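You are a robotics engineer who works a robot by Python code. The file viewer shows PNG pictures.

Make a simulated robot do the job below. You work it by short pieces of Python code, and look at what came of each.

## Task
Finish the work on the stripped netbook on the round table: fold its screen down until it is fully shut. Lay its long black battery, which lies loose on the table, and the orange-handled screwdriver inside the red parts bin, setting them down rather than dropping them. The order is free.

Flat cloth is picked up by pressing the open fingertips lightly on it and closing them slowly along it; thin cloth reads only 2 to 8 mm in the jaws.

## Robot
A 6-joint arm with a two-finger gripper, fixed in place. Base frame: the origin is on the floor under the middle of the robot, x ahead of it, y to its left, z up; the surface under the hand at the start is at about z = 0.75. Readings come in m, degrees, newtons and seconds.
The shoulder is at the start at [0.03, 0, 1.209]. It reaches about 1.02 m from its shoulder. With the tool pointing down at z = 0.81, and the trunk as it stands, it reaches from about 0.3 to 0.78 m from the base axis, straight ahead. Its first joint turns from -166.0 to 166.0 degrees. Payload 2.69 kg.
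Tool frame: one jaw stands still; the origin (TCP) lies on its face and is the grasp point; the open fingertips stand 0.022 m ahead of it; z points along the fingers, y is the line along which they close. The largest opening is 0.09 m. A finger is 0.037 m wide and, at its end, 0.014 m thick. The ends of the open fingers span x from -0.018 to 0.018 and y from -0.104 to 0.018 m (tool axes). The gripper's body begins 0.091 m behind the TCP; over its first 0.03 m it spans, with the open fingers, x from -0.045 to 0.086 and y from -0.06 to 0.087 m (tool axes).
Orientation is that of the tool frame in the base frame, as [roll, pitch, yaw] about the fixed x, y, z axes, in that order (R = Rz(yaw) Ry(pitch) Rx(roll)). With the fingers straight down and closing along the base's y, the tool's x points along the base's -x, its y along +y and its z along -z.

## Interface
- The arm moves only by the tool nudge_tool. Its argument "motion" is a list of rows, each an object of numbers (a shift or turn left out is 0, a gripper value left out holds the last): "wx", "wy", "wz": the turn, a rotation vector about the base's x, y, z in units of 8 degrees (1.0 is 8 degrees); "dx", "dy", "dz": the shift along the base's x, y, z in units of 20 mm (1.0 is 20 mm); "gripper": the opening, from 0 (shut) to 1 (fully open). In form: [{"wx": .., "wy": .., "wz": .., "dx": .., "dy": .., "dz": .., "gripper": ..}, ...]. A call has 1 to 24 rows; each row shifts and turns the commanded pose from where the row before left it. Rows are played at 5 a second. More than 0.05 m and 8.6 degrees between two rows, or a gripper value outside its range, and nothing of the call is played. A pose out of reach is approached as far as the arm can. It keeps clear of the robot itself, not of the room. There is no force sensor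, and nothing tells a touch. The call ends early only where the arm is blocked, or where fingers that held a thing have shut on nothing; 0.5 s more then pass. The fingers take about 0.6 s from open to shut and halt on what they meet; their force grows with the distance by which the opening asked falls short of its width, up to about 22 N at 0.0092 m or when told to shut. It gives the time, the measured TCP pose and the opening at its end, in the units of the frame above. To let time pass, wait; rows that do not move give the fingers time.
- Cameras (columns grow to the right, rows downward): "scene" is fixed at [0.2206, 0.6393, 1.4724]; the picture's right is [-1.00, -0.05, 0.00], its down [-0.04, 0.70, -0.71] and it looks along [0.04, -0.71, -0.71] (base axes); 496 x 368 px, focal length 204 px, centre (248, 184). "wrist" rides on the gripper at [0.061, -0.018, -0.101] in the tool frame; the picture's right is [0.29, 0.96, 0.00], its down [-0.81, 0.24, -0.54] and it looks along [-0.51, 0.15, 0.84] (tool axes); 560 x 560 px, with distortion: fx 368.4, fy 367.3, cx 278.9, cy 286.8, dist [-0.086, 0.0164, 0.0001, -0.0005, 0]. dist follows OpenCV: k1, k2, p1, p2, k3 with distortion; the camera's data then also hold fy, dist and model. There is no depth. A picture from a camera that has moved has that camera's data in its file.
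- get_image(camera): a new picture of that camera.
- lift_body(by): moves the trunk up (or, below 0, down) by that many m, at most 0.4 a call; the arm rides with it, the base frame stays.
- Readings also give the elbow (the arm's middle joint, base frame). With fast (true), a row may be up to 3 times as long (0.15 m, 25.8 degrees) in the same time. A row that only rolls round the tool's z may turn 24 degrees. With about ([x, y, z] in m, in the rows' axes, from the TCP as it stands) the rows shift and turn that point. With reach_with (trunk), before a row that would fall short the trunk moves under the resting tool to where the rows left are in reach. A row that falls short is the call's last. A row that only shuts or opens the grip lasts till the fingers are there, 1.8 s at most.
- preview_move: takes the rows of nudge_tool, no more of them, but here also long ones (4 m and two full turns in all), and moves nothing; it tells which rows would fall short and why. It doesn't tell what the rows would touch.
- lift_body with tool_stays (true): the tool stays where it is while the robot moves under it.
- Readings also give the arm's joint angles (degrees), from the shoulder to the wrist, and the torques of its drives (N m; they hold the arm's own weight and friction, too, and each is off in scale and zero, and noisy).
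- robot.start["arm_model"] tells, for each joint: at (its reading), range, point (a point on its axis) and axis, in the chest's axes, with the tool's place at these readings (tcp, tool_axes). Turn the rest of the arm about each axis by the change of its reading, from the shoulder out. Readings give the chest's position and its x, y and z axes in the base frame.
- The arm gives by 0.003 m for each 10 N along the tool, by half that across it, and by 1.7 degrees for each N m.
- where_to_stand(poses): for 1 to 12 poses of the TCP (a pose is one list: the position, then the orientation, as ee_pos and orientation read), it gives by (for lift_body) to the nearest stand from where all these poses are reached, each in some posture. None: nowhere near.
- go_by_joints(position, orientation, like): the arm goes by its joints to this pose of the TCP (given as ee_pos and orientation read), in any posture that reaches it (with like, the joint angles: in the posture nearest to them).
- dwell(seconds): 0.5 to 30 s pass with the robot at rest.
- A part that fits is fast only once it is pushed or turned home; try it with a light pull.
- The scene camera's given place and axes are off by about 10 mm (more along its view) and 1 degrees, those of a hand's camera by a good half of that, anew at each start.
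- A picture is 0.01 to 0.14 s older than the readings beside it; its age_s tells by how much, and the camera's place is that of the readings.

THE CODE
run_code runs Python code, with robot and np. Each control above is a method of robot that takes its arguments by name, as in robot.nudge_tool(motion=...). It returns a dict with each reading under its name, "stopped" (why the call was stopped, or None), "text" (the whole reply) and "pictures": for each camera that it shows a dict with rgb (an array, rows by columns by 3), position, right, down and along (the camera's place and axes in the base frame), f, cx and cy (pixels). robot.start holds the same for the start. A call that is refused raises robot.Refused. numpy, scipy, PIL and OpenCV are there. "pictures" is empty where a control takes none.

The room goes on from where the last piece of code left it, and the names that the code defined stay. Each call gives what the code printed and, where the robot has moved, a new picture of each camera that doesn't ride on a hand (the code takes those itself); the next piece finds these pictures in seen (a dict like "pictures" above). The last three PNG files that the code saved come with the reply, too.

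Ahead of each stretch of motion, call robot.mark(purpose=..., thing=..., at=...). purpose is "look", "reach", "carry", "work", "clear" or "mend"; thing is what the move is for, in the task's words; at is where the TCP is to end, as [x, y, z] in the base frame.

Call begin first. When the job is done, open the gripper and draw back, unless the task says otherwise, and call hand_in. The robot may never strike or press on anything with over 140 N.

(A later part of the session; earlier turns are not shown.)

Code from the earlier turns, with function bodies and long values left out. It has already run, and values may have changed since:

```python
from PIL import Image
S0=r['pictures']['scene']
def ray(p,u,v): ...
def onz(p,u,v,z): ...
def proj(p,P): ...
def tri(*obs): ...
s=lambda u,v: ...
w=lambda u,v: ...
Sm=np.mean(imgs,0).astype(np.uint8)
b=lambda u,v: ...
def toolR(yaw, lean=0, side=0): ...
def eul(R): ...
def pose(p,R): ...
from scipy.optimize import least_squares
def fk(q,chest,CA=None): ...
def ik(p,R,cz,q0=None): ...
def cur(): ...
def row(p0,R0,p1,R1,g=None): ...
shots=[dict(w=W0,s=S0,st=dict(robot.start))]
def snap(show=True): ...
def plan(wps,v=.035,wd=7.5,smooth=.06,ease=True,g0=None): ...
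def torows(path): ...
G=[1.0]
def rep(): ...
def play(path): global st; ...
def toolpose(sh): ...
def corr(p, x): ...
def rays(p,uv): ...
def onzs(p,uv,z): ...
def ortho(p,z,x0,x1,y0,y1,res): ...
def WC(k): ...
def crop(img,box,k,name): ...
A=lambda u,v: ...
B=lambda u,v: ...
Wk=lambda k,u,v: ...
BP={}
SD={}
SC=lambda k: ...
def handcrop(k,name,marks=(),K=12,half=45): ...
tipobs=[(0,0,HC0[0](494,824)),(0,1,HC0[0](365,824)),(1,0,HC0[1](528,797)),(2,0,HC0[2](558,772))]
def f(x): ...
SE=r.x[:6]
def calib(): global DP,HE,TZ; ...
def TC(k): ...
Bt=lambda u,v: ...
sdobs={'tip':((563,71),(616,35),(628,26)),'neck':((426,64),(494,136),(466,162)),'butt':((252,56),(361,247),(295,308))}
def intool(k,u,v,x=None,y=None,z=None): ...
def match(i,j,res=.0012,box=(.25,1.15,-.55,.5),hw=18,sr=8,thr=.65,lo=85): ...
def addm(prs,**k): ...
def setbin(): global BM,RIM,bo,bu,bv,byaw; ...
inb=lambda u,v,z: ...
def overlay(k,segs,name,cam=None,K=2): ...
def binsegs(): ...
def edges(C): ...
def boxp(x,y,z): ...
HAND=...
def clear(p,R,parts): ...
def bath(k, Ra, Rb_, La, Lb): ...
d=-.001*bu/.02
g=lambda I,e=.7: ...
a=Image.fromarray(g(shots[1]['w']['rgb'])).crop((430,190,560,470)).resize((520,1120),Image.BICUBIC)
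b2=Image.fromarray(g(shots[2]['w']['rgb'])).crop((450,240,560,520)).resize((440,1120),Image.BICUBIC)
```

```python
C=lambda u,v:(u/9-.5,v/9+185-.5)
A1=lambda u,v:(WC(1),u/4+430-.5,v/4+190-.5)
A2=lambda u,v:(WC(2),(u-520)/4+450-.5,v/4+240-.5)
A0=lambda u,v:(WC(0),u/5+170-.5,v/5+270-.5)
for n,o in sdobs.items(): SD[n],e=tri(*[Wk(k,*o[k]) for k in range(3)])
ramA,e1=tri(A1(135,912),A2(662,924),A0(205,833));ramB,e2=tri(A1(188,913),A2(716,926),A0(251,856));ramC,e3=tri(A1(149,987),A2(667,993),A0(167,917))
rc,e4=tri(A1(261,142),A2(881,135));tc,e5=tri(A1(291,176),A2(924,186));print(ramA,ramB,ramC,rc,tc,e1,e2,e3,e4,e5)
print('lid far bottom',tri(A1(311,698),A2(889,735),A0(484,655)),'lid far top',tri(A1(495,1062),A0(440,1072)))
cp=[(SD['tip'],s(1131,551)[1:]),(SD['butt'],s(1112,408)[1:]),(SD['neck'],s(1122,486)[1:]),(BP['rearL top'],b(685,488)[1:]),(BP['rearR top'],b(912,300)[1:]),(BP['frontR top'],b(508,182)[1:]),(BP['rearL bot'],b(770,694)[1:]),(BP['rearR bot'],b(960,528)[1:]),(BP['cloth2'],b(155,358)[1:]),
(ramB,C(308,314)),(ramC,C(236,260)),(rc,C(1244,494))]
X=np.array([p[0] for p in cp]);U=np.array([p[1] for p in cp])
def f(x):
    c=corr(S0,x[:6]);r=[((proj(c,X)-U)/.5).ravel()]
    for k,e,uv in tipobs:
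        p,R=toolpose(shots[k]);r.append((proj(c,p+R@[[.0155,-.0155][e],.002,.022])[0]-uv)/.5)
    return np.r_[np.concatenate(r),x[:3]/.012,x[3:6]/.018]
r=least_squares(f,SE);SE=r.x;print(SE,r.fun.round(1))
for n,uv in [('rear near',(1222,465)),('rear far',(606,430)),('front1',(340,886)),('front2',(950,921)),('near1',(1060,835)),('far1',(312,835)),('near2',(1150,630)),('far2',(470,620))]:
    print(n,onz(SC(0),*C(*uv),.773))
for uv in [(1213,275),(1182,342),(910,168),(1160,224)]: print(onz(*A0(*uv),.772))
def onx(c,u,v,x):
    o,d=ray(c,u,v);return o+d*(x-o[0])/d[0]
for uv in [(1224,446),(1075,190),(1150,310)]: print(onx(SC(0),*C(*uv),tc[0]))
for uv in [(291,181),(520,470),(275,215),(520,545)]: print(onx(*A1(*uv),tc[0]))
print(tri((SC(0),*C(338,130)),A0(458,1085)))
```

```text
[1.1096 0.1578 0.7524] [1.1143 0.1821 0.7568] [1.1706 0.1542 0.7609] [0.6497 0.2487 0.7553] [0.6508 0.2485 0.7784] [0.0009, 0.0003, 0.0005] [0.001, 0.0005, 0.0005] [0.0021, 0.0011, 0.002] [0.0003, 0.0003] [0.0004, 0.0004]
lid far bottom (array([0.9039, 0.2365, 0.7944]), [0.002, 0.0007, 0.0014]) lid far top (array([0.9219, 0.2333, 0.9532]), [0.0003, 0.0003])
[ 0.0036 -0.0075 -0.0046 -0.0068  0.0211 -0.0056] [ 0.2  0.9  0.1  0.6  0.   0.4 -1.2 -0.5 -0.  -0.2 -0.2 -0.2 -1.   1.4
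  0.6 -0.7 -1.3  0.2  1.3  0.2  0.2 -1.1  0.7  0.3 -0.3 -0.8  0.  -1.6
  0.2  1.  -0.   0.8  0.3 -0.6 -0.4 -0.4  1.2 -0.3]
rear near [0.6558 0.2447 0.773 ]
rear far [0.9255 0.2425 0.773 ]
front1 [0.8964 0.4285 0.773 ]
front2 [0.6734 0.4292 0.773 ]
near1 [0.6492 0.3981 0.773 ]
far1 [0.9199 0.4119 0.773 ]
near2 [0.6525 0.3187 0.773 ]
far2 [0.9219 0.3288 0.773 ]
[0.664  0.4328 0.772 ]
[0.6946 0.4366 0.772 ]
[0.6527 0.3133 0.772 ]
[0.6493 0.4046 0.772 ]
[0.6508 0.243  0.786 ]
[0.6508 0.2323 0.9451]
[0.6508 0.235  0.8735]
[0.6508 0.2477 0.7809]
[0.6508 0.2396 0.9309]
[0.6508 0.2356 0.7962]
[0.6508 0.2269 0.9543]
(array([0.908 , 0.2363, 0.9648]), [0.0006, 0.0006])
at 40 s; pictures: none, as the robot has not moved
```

```python
H=np.array([0,.246,.7795])
TIP=np.array([[x,y,z] for x in(-.016,.016) for y,z in ((0,.022),(.010,.022),(.0135,.016))])
def lidpose(ang,gap=0.,rad=.163,x=.768,R=None):
    R=toolR(180,11,18) if R is None else R
    a=np.radians(ang);e=np.array([0,np.cos(a),np.sin(a)]);n=np.array([0,-np.sin(a),np.cos(a)])
    T=TIP@R.T;ref=R@[.016,.007,.022]
    p=H+e*(rad-ref@e)+n*(.011+gap-(T@n).min());p[0]=x
    return p,R
for an in (93,60,30,0,-2): print(an,lidpose(an)[0],ik(*lidpose(an),1.02))
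p,R=cur();pp,RR=lidpose(93,.02)
path=plan([(p+.003*bv+.002*bu+[0,0,.03],R,.535),(inb(.108,.008,.935),toolR(byaw+181,6,5),.535),([.765,-.10,.965],toolR(167,8,10),.25),(pp,RR,0.)],v=.034,smooth=.035)
for q,Q,_ in path[:8]: print((q-bo)@BM,clear(q,Q,HAND))
print(len(path),robot.preview_move(motion=torows(path))['text'])
robot.mark(purpose='clear',thing='long black battery',at=path[4][0].tolist())
play(path[:5]);snap(False)
overlay(-1,[],'a.png')
robot.mark(purpose='reach',thing='netbook screen',at=pp.tolist())
play(path[5:]);snap()
```

```text
93 [0.768  0.2075 0.9627] (array([-11.1,  49.6,   0. ,  56.7,  17.4,  60. ,   5.8]), np.float64(0.0))
60 [0.768  0.302  0.9484] (array([-18.4,  55.2,   0. ,  48.2,  15. ,  60.9,  14.6]), np.float64(0.0))
30 [0.768  0.3671 0.8923] (array([-23.1,  63. ,   0. ,  41.2,  13.6,  58.9,  19.5]), np.float64(0.0))
0 [0.768  0.3947 0.8139] (array([-25. ,  70.6,   0. ,  37.8,  13.7,  54.4,  20.4]), np.float64(0.0))
-2 [0.768  0.3951 0.8085] (array([-25. ,  71. ,   0. ,  37.8,  13.7,  54. ,  20.3]), np.float64(0.0))
[0.1039 0.0043 0.8028] {'fix': ('left', 0.045), 'mov': ('right', 0.006), 'hous': ('left', 0.0209), 'cam': ('rear', 0.0098)}
[0.1054 0.0061 0.8364] {'fix': ('left', 0.0433), 'mov': ('right', 0.0108), 'hous': ('left', 0.054), 'cam': ('rear', 0.0414)}
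[0.1063 0.0069 0.8702] {'fix': ('left', 0.0427), 'mov': ('right', 0.0146), 'hous': ('left', 0.0872), 'cam': ('rear', 0.0743)}
[0.107  0.0079 0.9035] {'fix': ('left', 0.0422), 'mov': ('right', 0.0184), 'hous': ('left', 0.1199), 'cam': ('rear', 0.1069)}
[0.1049 0.0166 0.9303] {'fix': ('left', 0.0469), 'mov': ('right', 0.0385), 'hous': ('left', 0.1457), 'cam': ('rear', 0.1326)}
[0.0965 0.0419 0.9427] {'fix': ('left', 0.0465), 'mov': ('right', 0.0652), 'hous': ('left', 0.1562), 'cam': ('rear', 0.1434)}
[0.086  0.0729 0.9503] {'fix': ('left', 0.0514), 'mov': ('left', 0.06), 'hous': ('left', 0.1645), 'cam': ('rear', 0.1492)}
[0.0754 0.1041 0.9576] {'fix': ('left', 0.067), 'mov': ('left', 0.054), 'hous': ('left', 0.1764), 'cam': ('rear', 0.1552)}
18 every row is in reach
{'stopped': None, 'clock': 41.9, 'ee_pos': [0.7613, -0.2254, 0.9317], 'orientation': [174.7, 5.8, 159.8], 'grip_width': 0.0458, 'joint angles': [18.7, 56.7, 0.0, 45.5, 5.3, 71.7, -0.2], 'joint torques': [0.73, -31.62, -0.29, -11.19, 0.1, -0.18, 0.14], 'chest position': [0.0043, -0.0002, 1.0195]}
{'stopped': None, 'clock': 45.6, 'ee_pos': [0.7672, 0.188, 0.9615], 'orientation': [162.0, 10.5, 176.1], 'grip_width': 0.0, 'joint angles': [-9.7, 48.0, 0.0, 59.5, 17.8, 59.1, 4.3], 'joint torques': [0.25, -29.32, -0.34, -11.95, 0.37, -0.34, 0.18], 'chest position': [0.0035, 0.0007, 1.0199]}
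at 46 s; pictures: scene, a.png, w23.png
```

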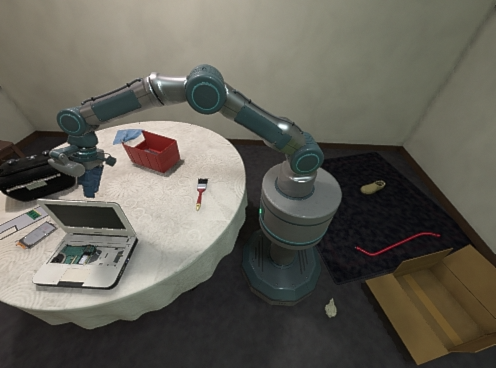

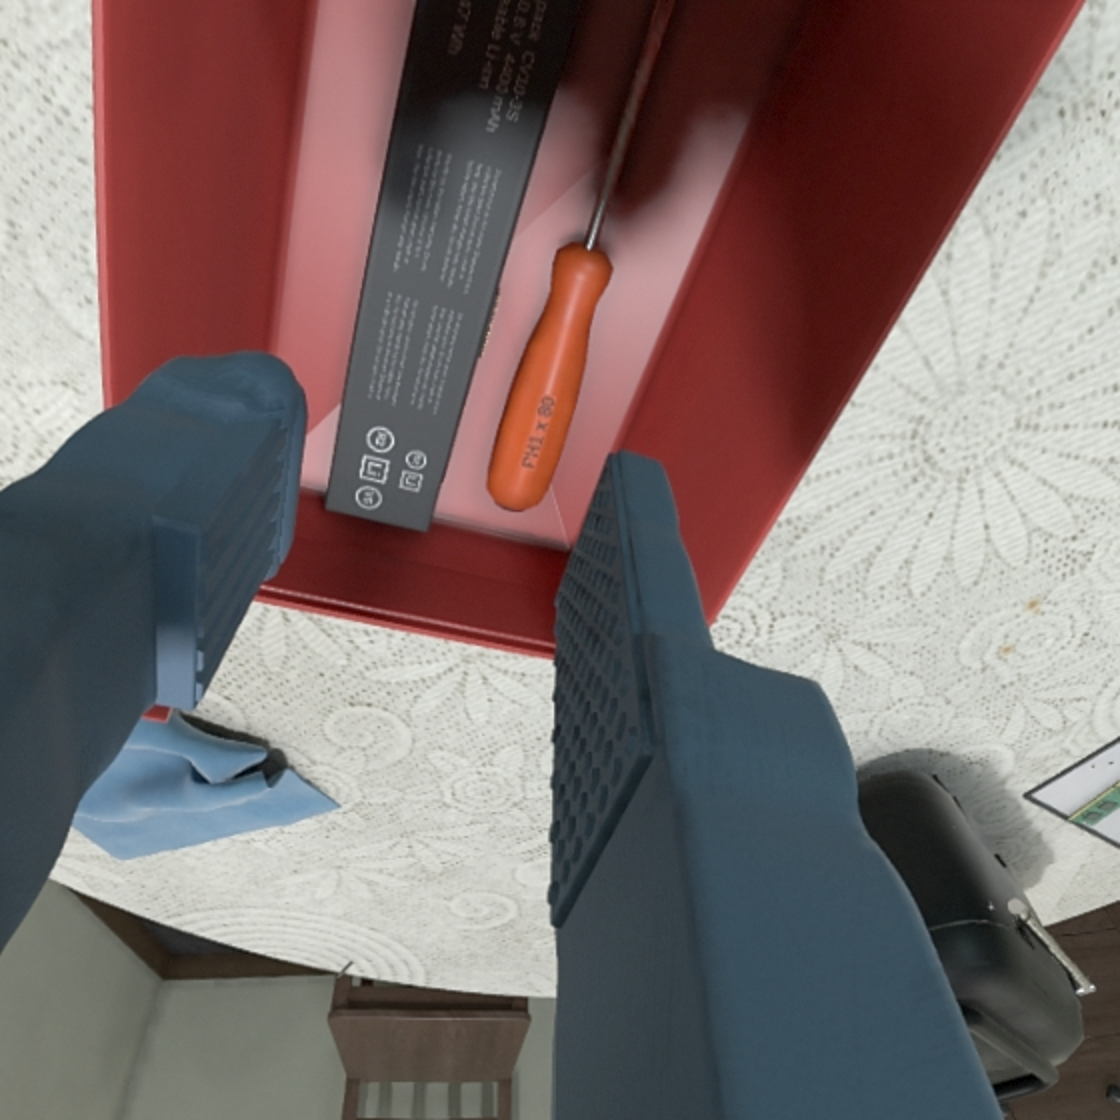

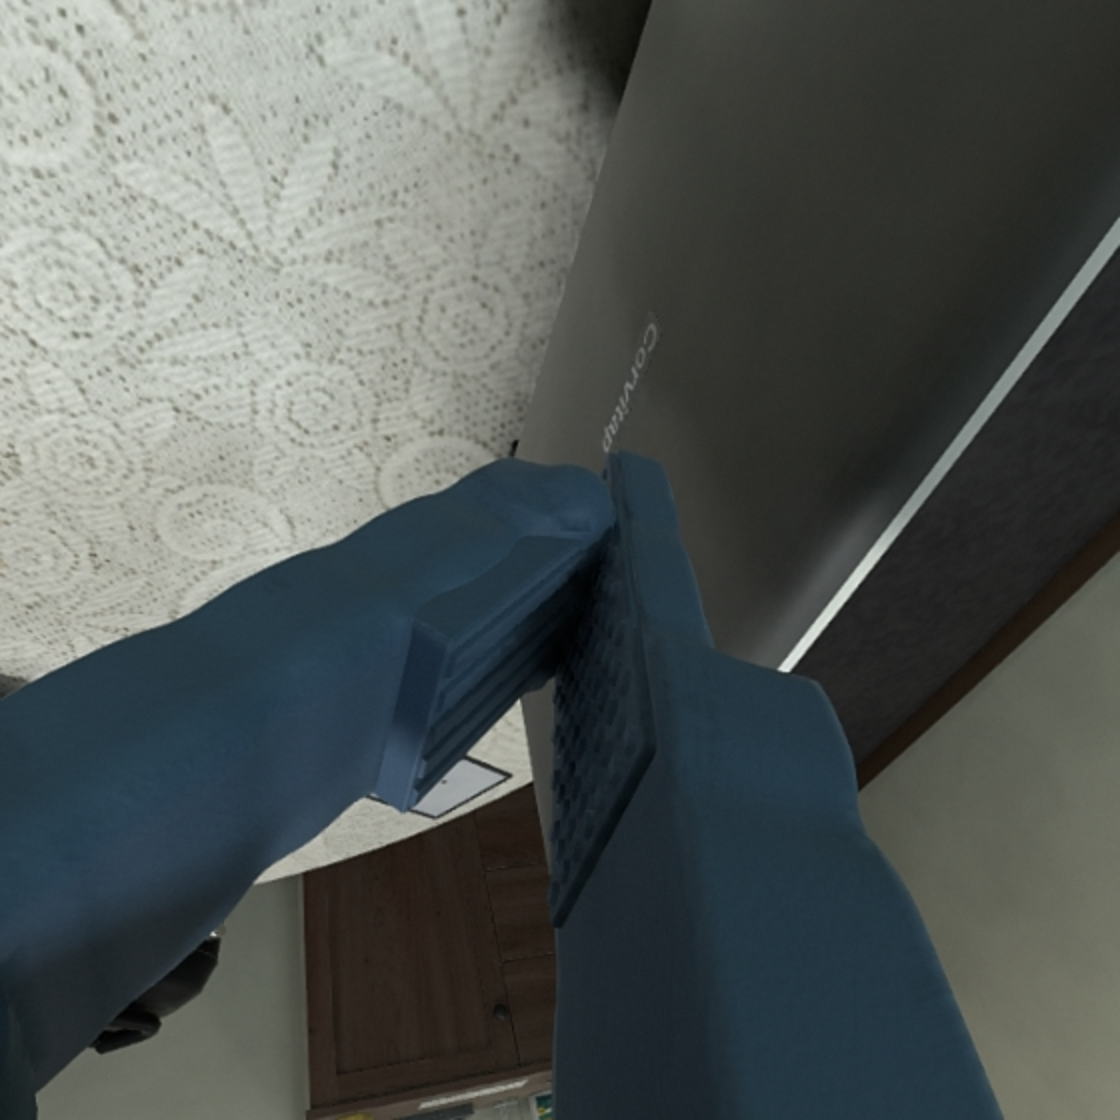

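```python
o,d1=ray(*Wk(23,1120,232));_,d2=ray(*Wk(23,784,670));n=np.cross(d1,d2)
E=[]
for uv in [(450,130),(700,143),(1000,160)]:
    o2,d=ray(SC(0),*C(*uv));E.append(o2+d*((o-o2)@n)/(d@n))
E=np.array(E);print(E)
def basesegs(z=.773):
    t=[[.651,.245,z],[.922,.245,z],[.922,.431,z],[.651,.431,z]];return [(t[i],t[i-1]) for i in range(4)]
def nbview(name='a.png'):
    I=overlay(0,basesegs(),None,cam=SC(-1),K=7);Image.fromarray(I[150*7:310*7,0:160*7]).save(name)
if abs(E[1,2]-.965)<.006 and abs(E[1,1]-.235)<.008:
    robot.mark(purpose='work',thing='netbook screen',at=lidpose(0)[0].tolist())
    path=[(*lidpose(93,gp),0.) for gp in (.013,.006,0)]+[(*lidpose(an),0.) for an in (91,88,84,80,76,72,68,65)]
    play(path);snap();nbview();print(lidpose(65)[0])
```

```text
[[0.8685 0.2341 0.9657]
 [0.777  0.2346 0.9655]
 [0.6677 0.2356 0.965 ]]
{'stopped': None, 'clock': 48.2, 'ee_pos': [0.7685, 0.2886, 0.9526], 'orientation': [161.5, 10.4, 176.9], 'grip_width': 0.0, 'joint angles': [-17.3, 53.4, 0.0, 50.7, 15.9, 60.5, 12.7], 'joint torques': [-0.92, -30.56, 0.09, -11.9, 0.51, -0.56, 0.19], 'chest position': [0.0038, 0.0007, 1.0207]}
[0.768  0.2887 0.9541]
at 48 s; pictures: scene, w24.png, a.png
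```

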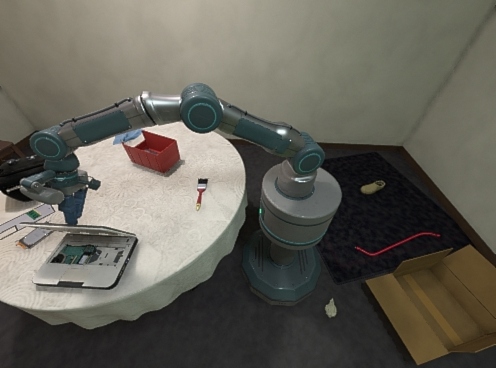

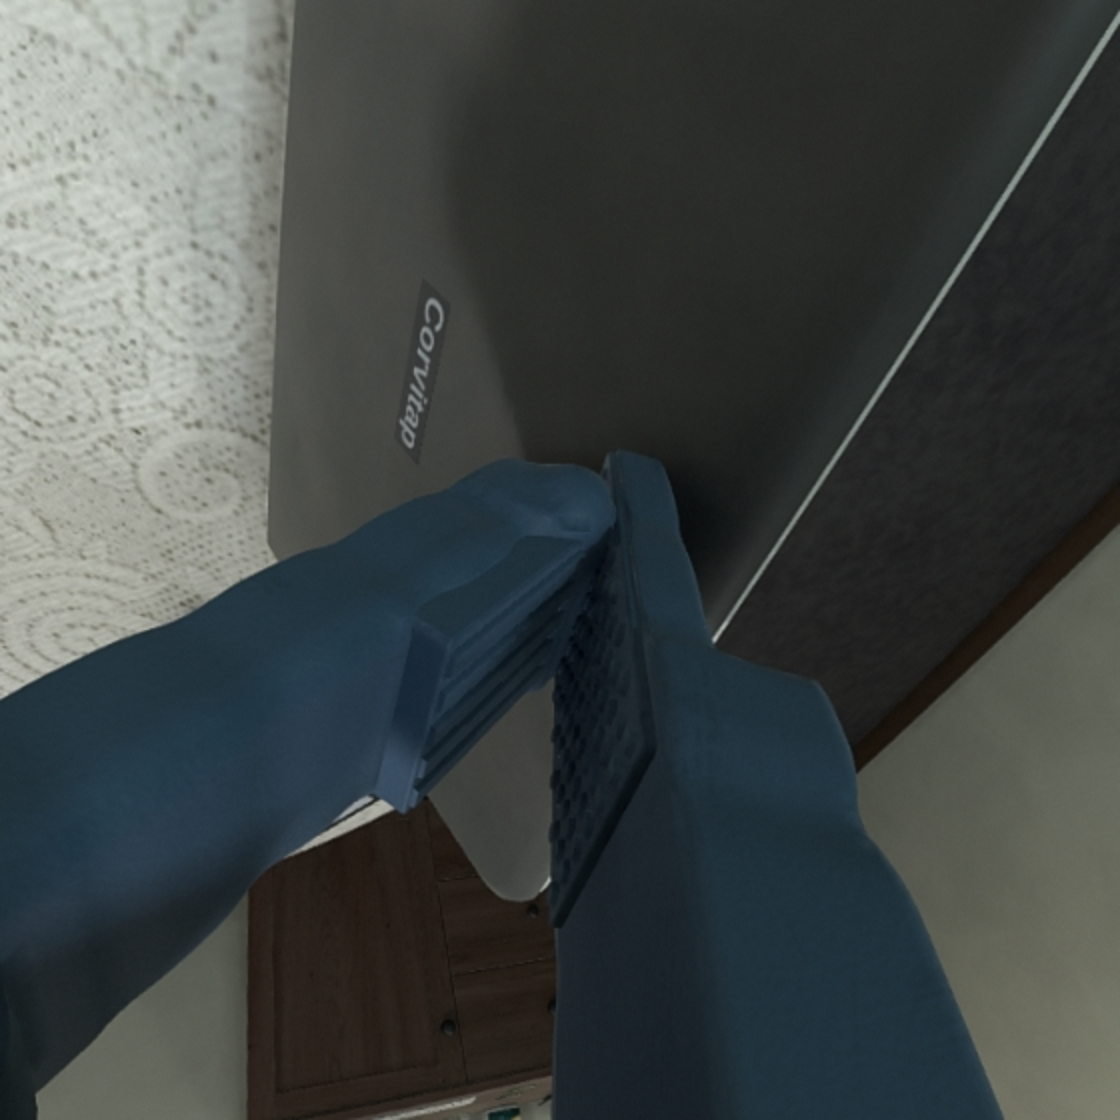

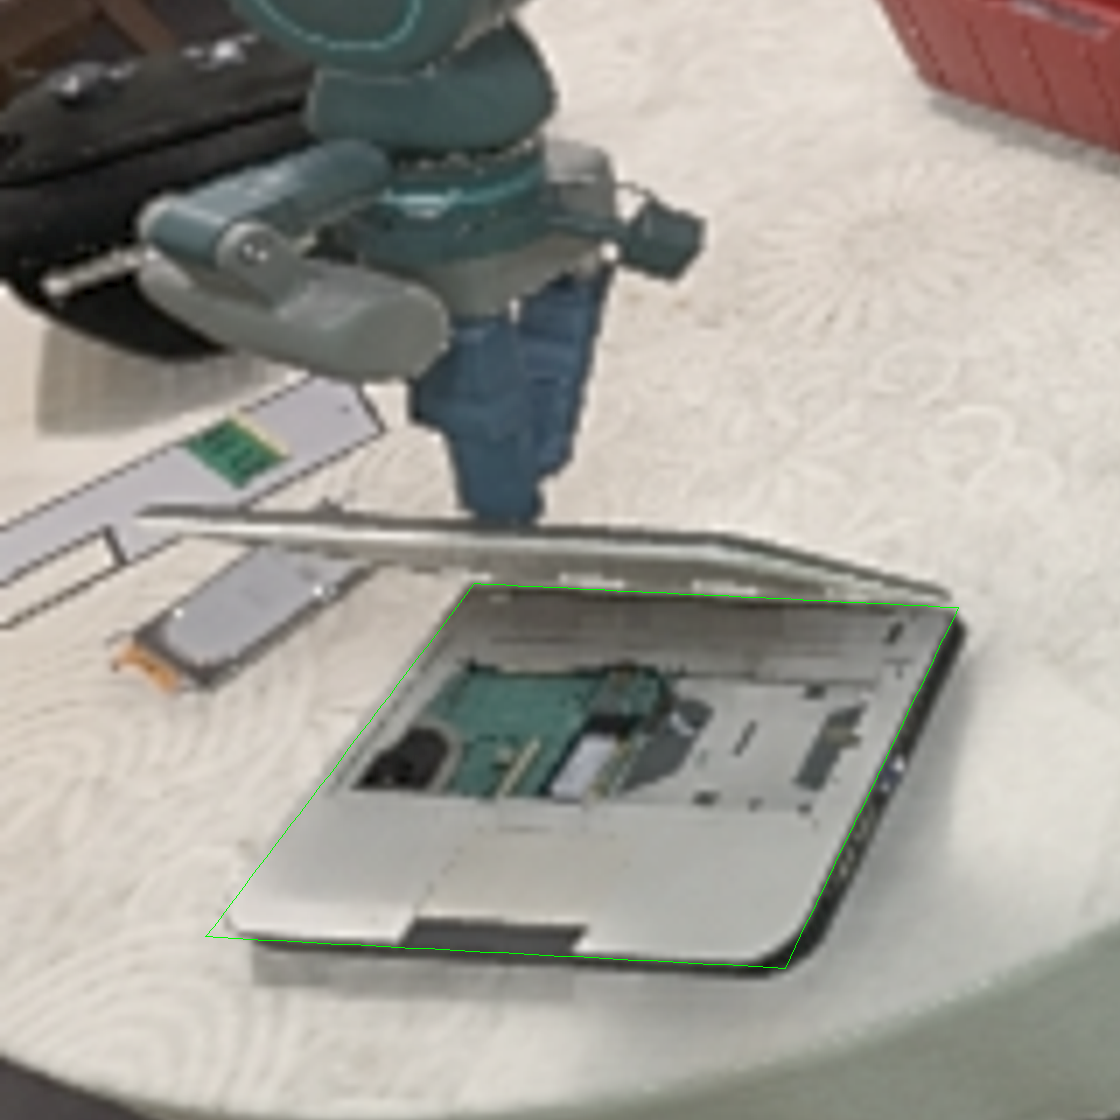

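```python
o,d1=ray(*Wk(24,1120,17));_,d2=ray(*Wk(24,716,640));n=np.cross(d1,d2)
for uv in [(300,526),(660,548)]:
    o2,d=ray(SC(0),uv[0]/7-.5,uv[1]/7+150-.5);q=o2+d*((o-o2)@n)/(d@n);print(q,np.hypot(*(q-H)[1:]),np.degrees(np.arctan2(*(q-H)[:0:-1])))
robot.mark(purpose='work',thing='netbook screen',at=lidpose(0)[0].tolist())
path=[(*lidpose(an,rad=.162),0.) for an in (62,57,52,47,42,37,32,27,22,17,13,10,7)]
play(path);snap();nbview();print(lidpose(7,rad=.162)[0])
```

```text
[0.8356 0.3209 0.9515] 0.1875651688092132 66.47305280106869
[0.6799 0.3221 0.95  ] 0.1866831528128339 65.94614448461327
{'stopped': None, 'clock': 51.4, 'ee_pos': [0.7683, 0.3905, 0.8342], 'orientation': [161.8, 10.6, 176.5], 'grip_width': 0.0, 'joint angles': [-24.8, 67.5, 0.0, 40.8, 13.7, 54.3, 20.2], 'joint torques': [-0.26, -33.72, -0.48, -11.37, 0.13, -0.6, 0.18], 'chest position': [0.0037, 0.0012, 1.021]}
[0.768  0.391  0.8328]
at 51 s; pictures: scene, w25.png, a.png
```

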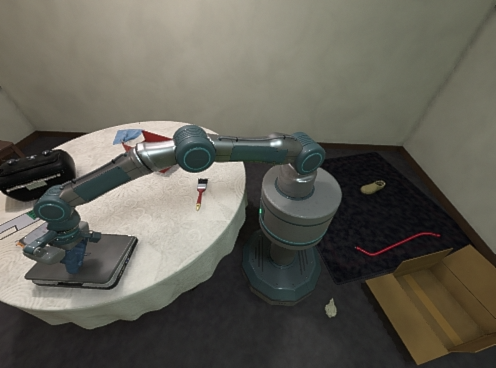

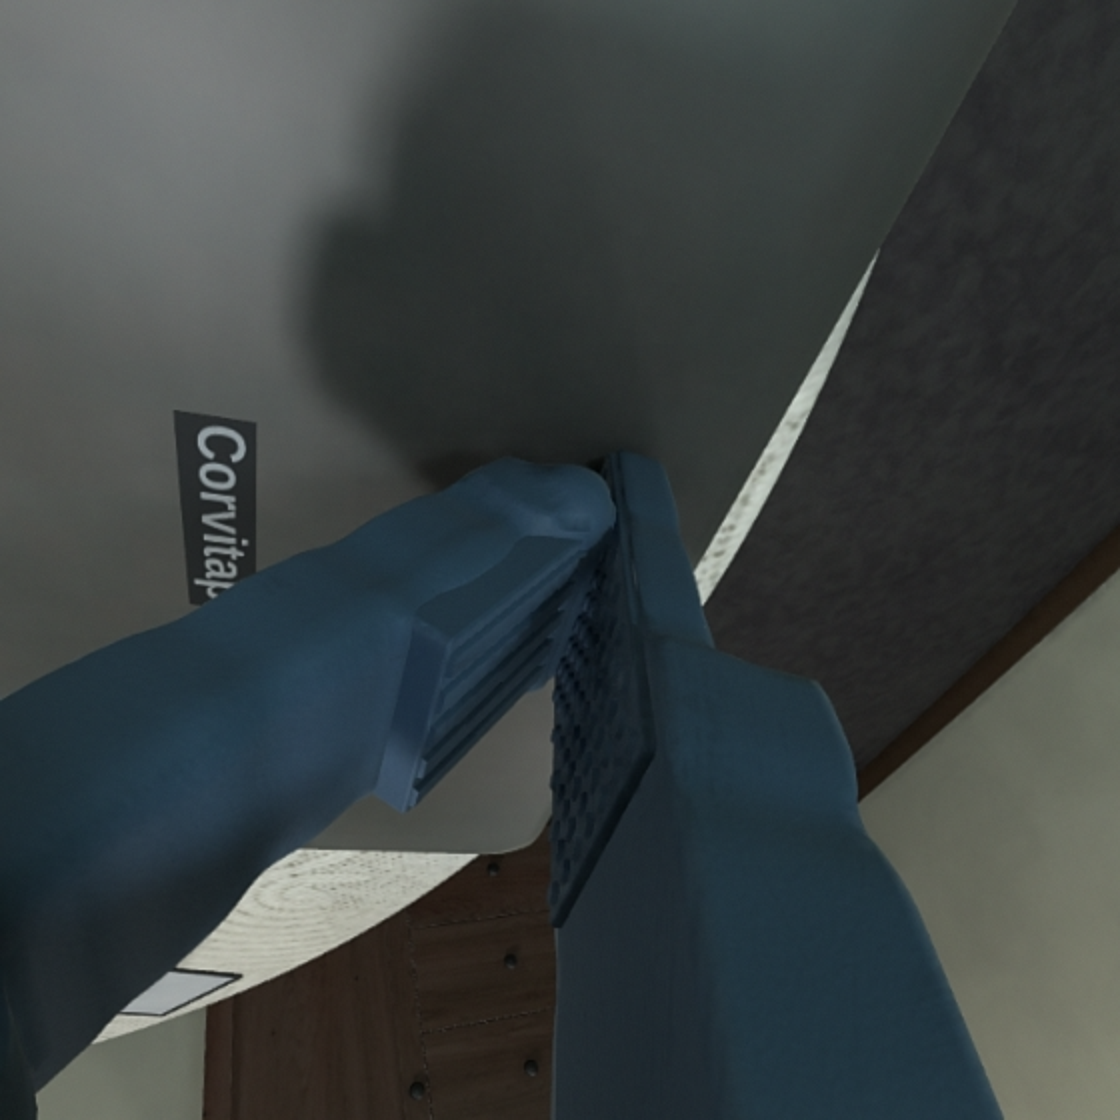

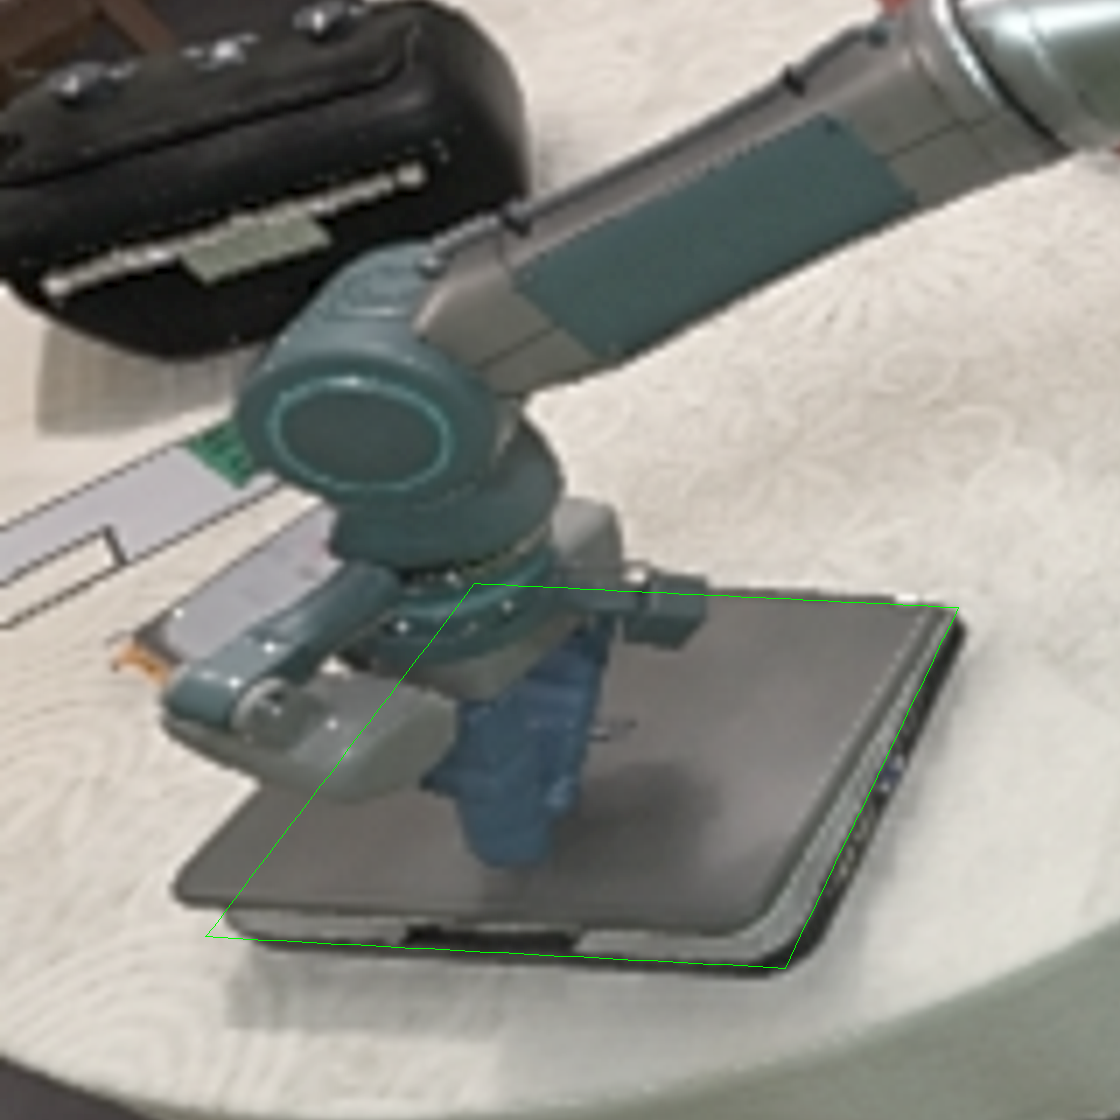

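```python
path=[(*lidpose(an,rad=.162),0.) for an in (5.5,3.5,2,.5,-.5,-1.3)]
play(path);snap(False);print(lidpose(-1.3,rad=.162)[0])
crop(g(shots[-1]['s']['rgb']),(15,215,150,305),9,'a.png')
```

```text
{'stopped': None, 'clock': 52.8, 'ee_pos': [0.7668, 0.3938, 0.8128], 'orientation': [161.8, 10.7, 176.5], 'grip_width': 0.0, 'joint angles': [-25.0, 69.1, 0.0, 40.7, 14.0, 52.7, 20.0], 'joint torques': [-1.72, -26.84, 0.05, -8.48, 0.21, -0.26, 0.15], 'chest position': [0.0027, 0.0027, 1.0209]}
[0.768  0.394  0.8104]
at 53 s; pictures: scene, a.png
```

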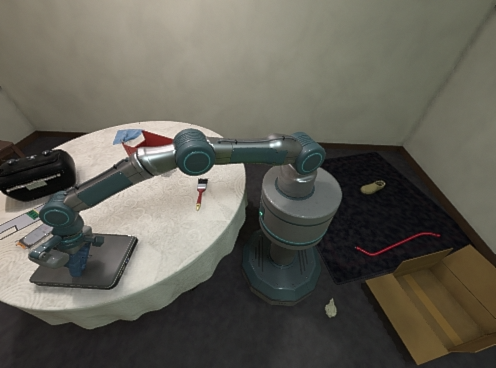

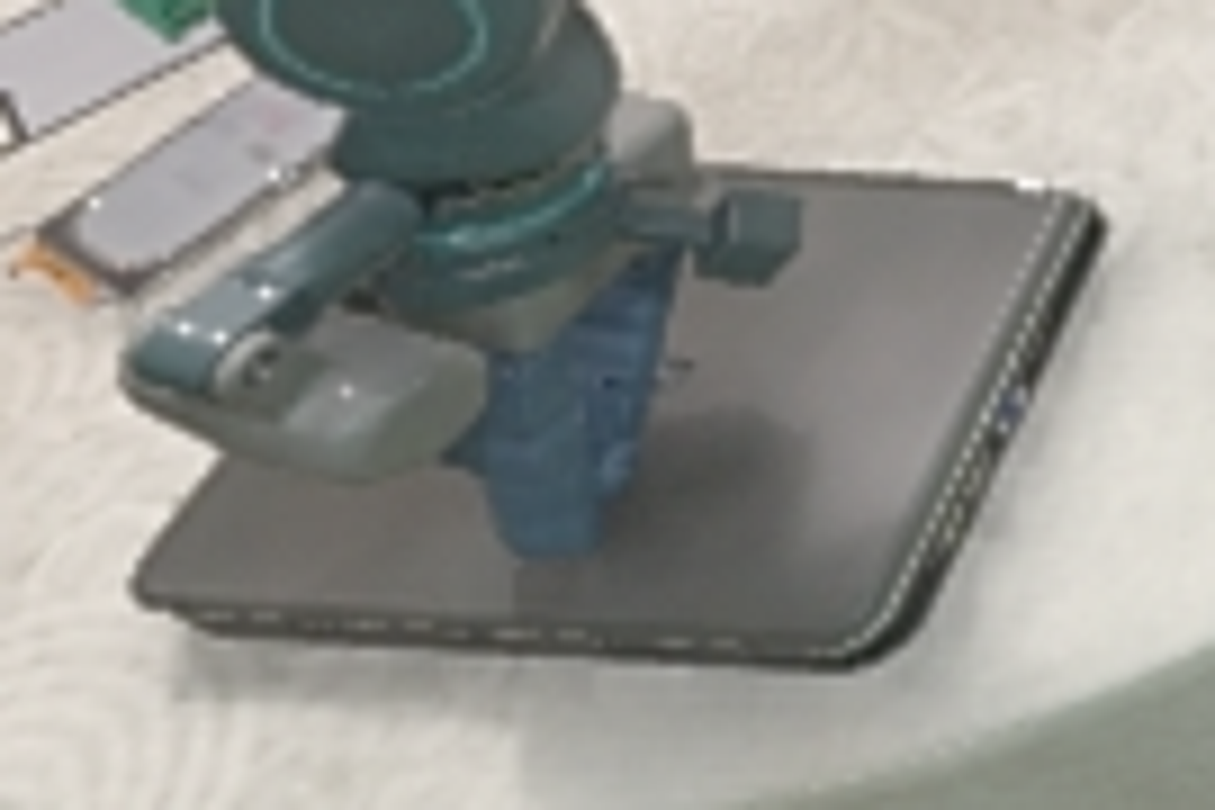

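```python
p,R=cur();pe=np.array([.58,.31,.92])
robot.mark(purpose='clear',thing='netbook screen',at=pe.tolist())
path=plan([(p+[-.006,-.006,.055],R,0.),(pe,toolR(180,11,8),1.)],v=.03)
play(path);snap()
crop(g(shots[-1]['s']['rgb']),(0,110,250,310),5,'a.png')
```

```text
{'stopped': None, 'clock': 55.4, 'ee_pos': [0.5804, 0.31, 0.9154], 'orientation': [171.7, 10.8, 178.4], 'grip_width': 0.09, 'joint angles': [-28.7, 32.1, 0.0, 94.8, 2.8, 39.5, 27.7], 'joint torques': [-0.36, -23.35, 0.21, -10.17, -0.07, -0.39, 0.2], 'chest position': [0.0023, 0.0029, 1.0208]}
at 55 s; pictures: scene, w27.png, a.png
```

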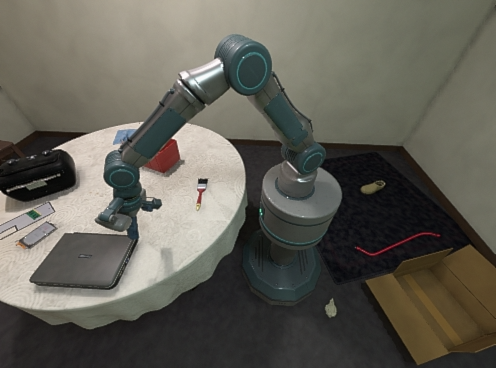

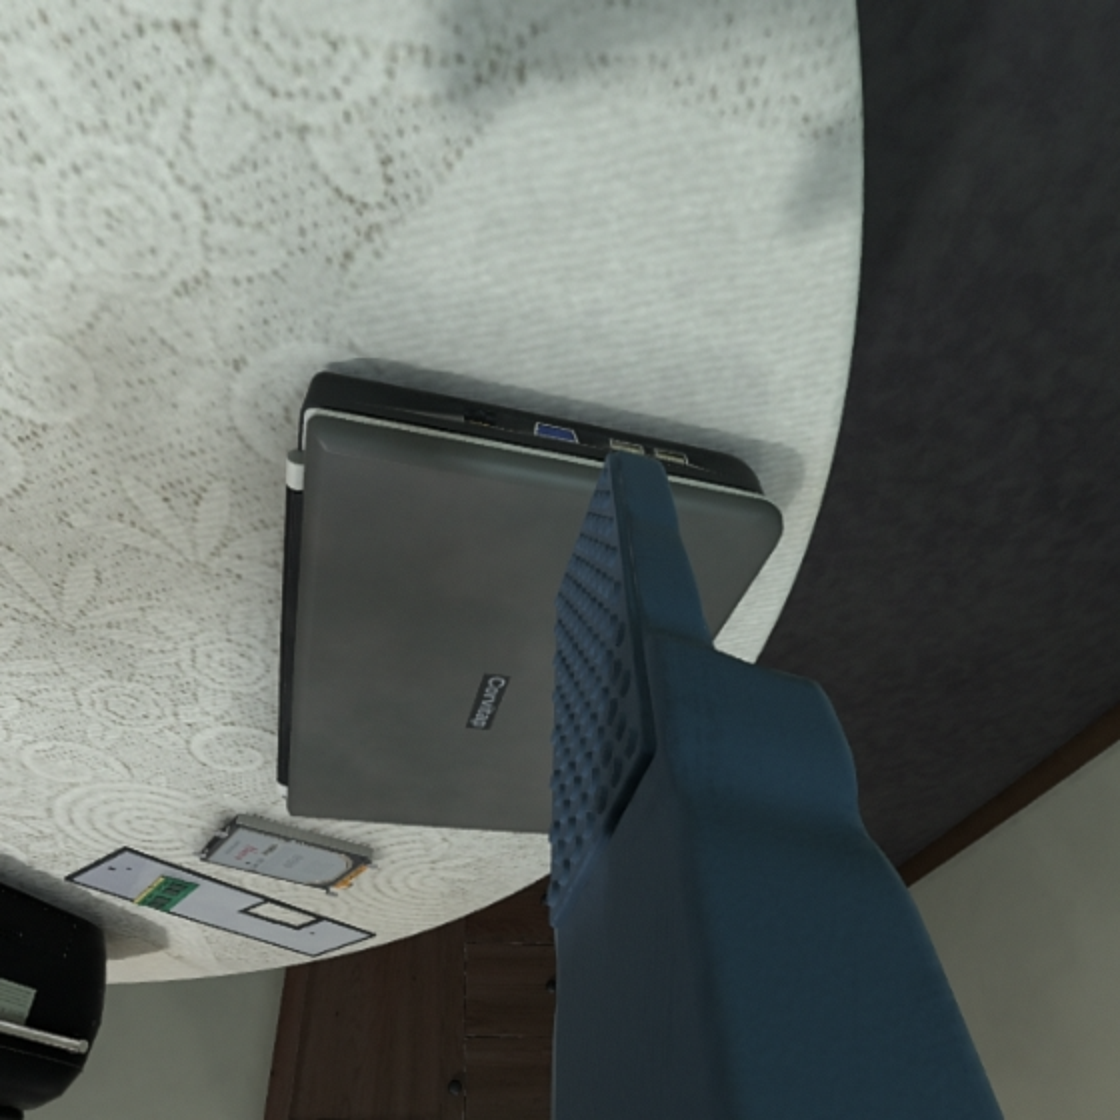

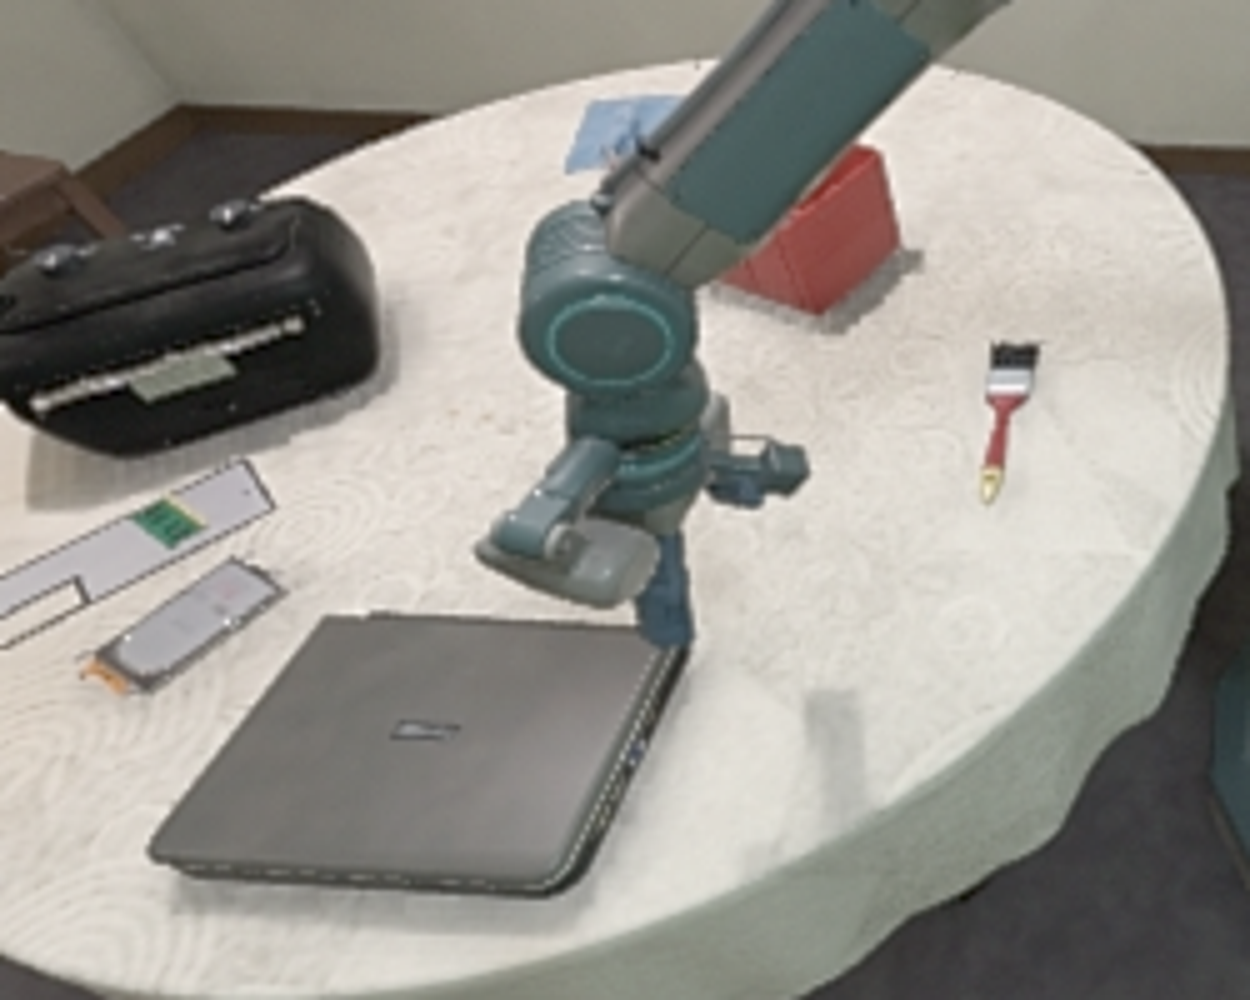

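```python
crop(g(shots[-1]['w']['rgb']),(135,175,405,295),5,'a.png')
ims=[np.array(Image.fromarray(g(shots[k]['s']['rgb'])).crop((22,262,142,296)).resize((1200,340),Image.BICUBIC)) for k in (0,-2,-1)]
Image.fromarray(np.vstack(ims)).save('b.png')
```

```text
at 55 s; pictures: a.png, b.png
```

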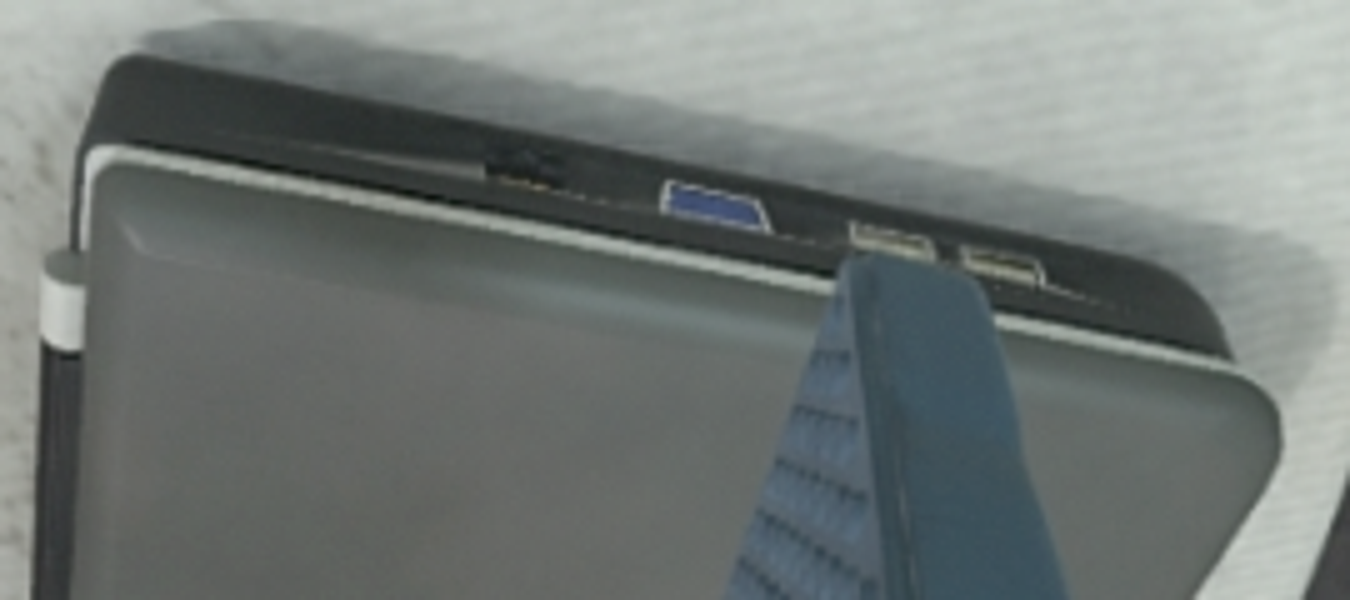

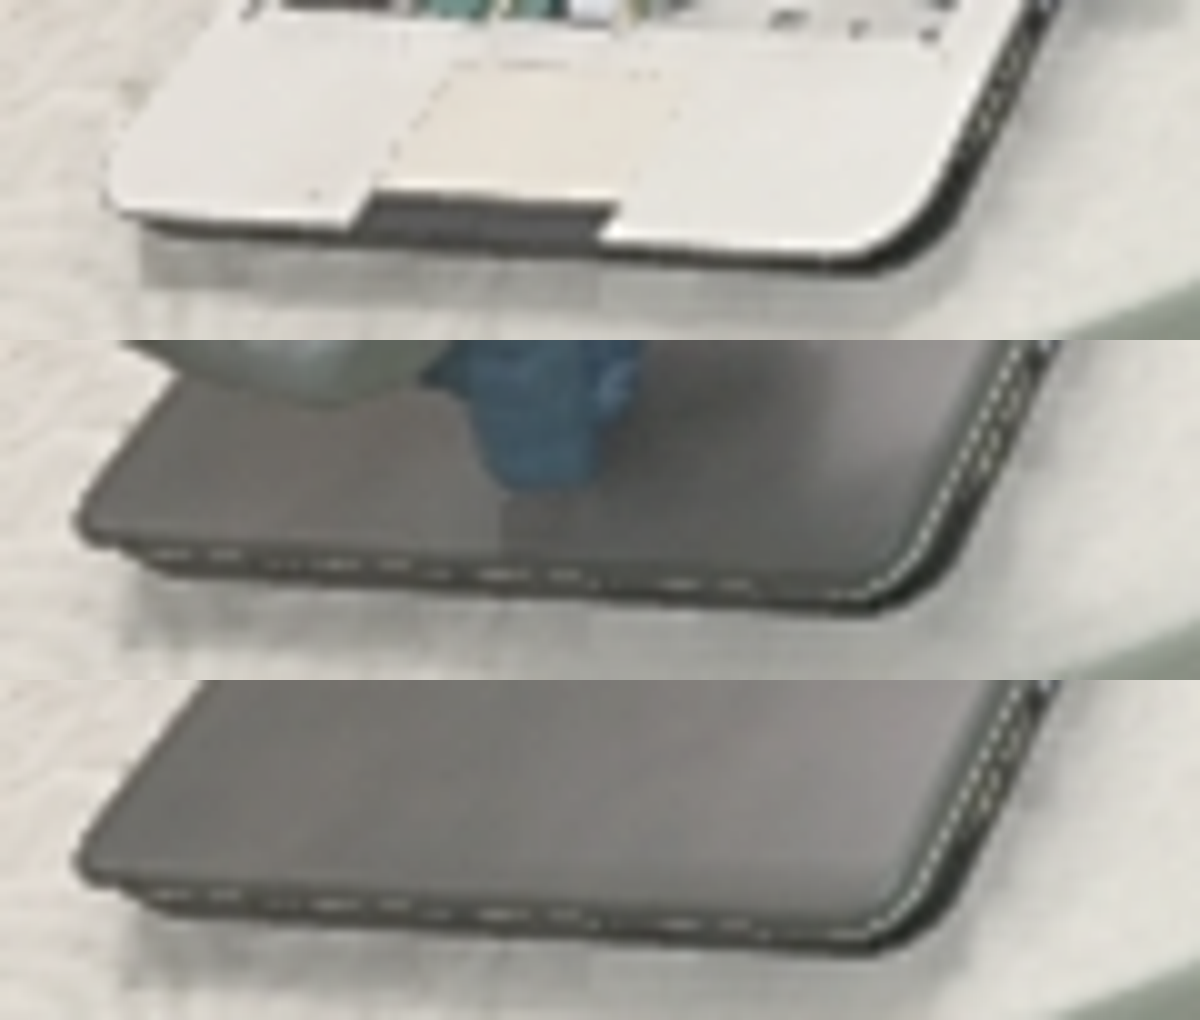

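Request:
hand_in()

```text
Handed in.
```

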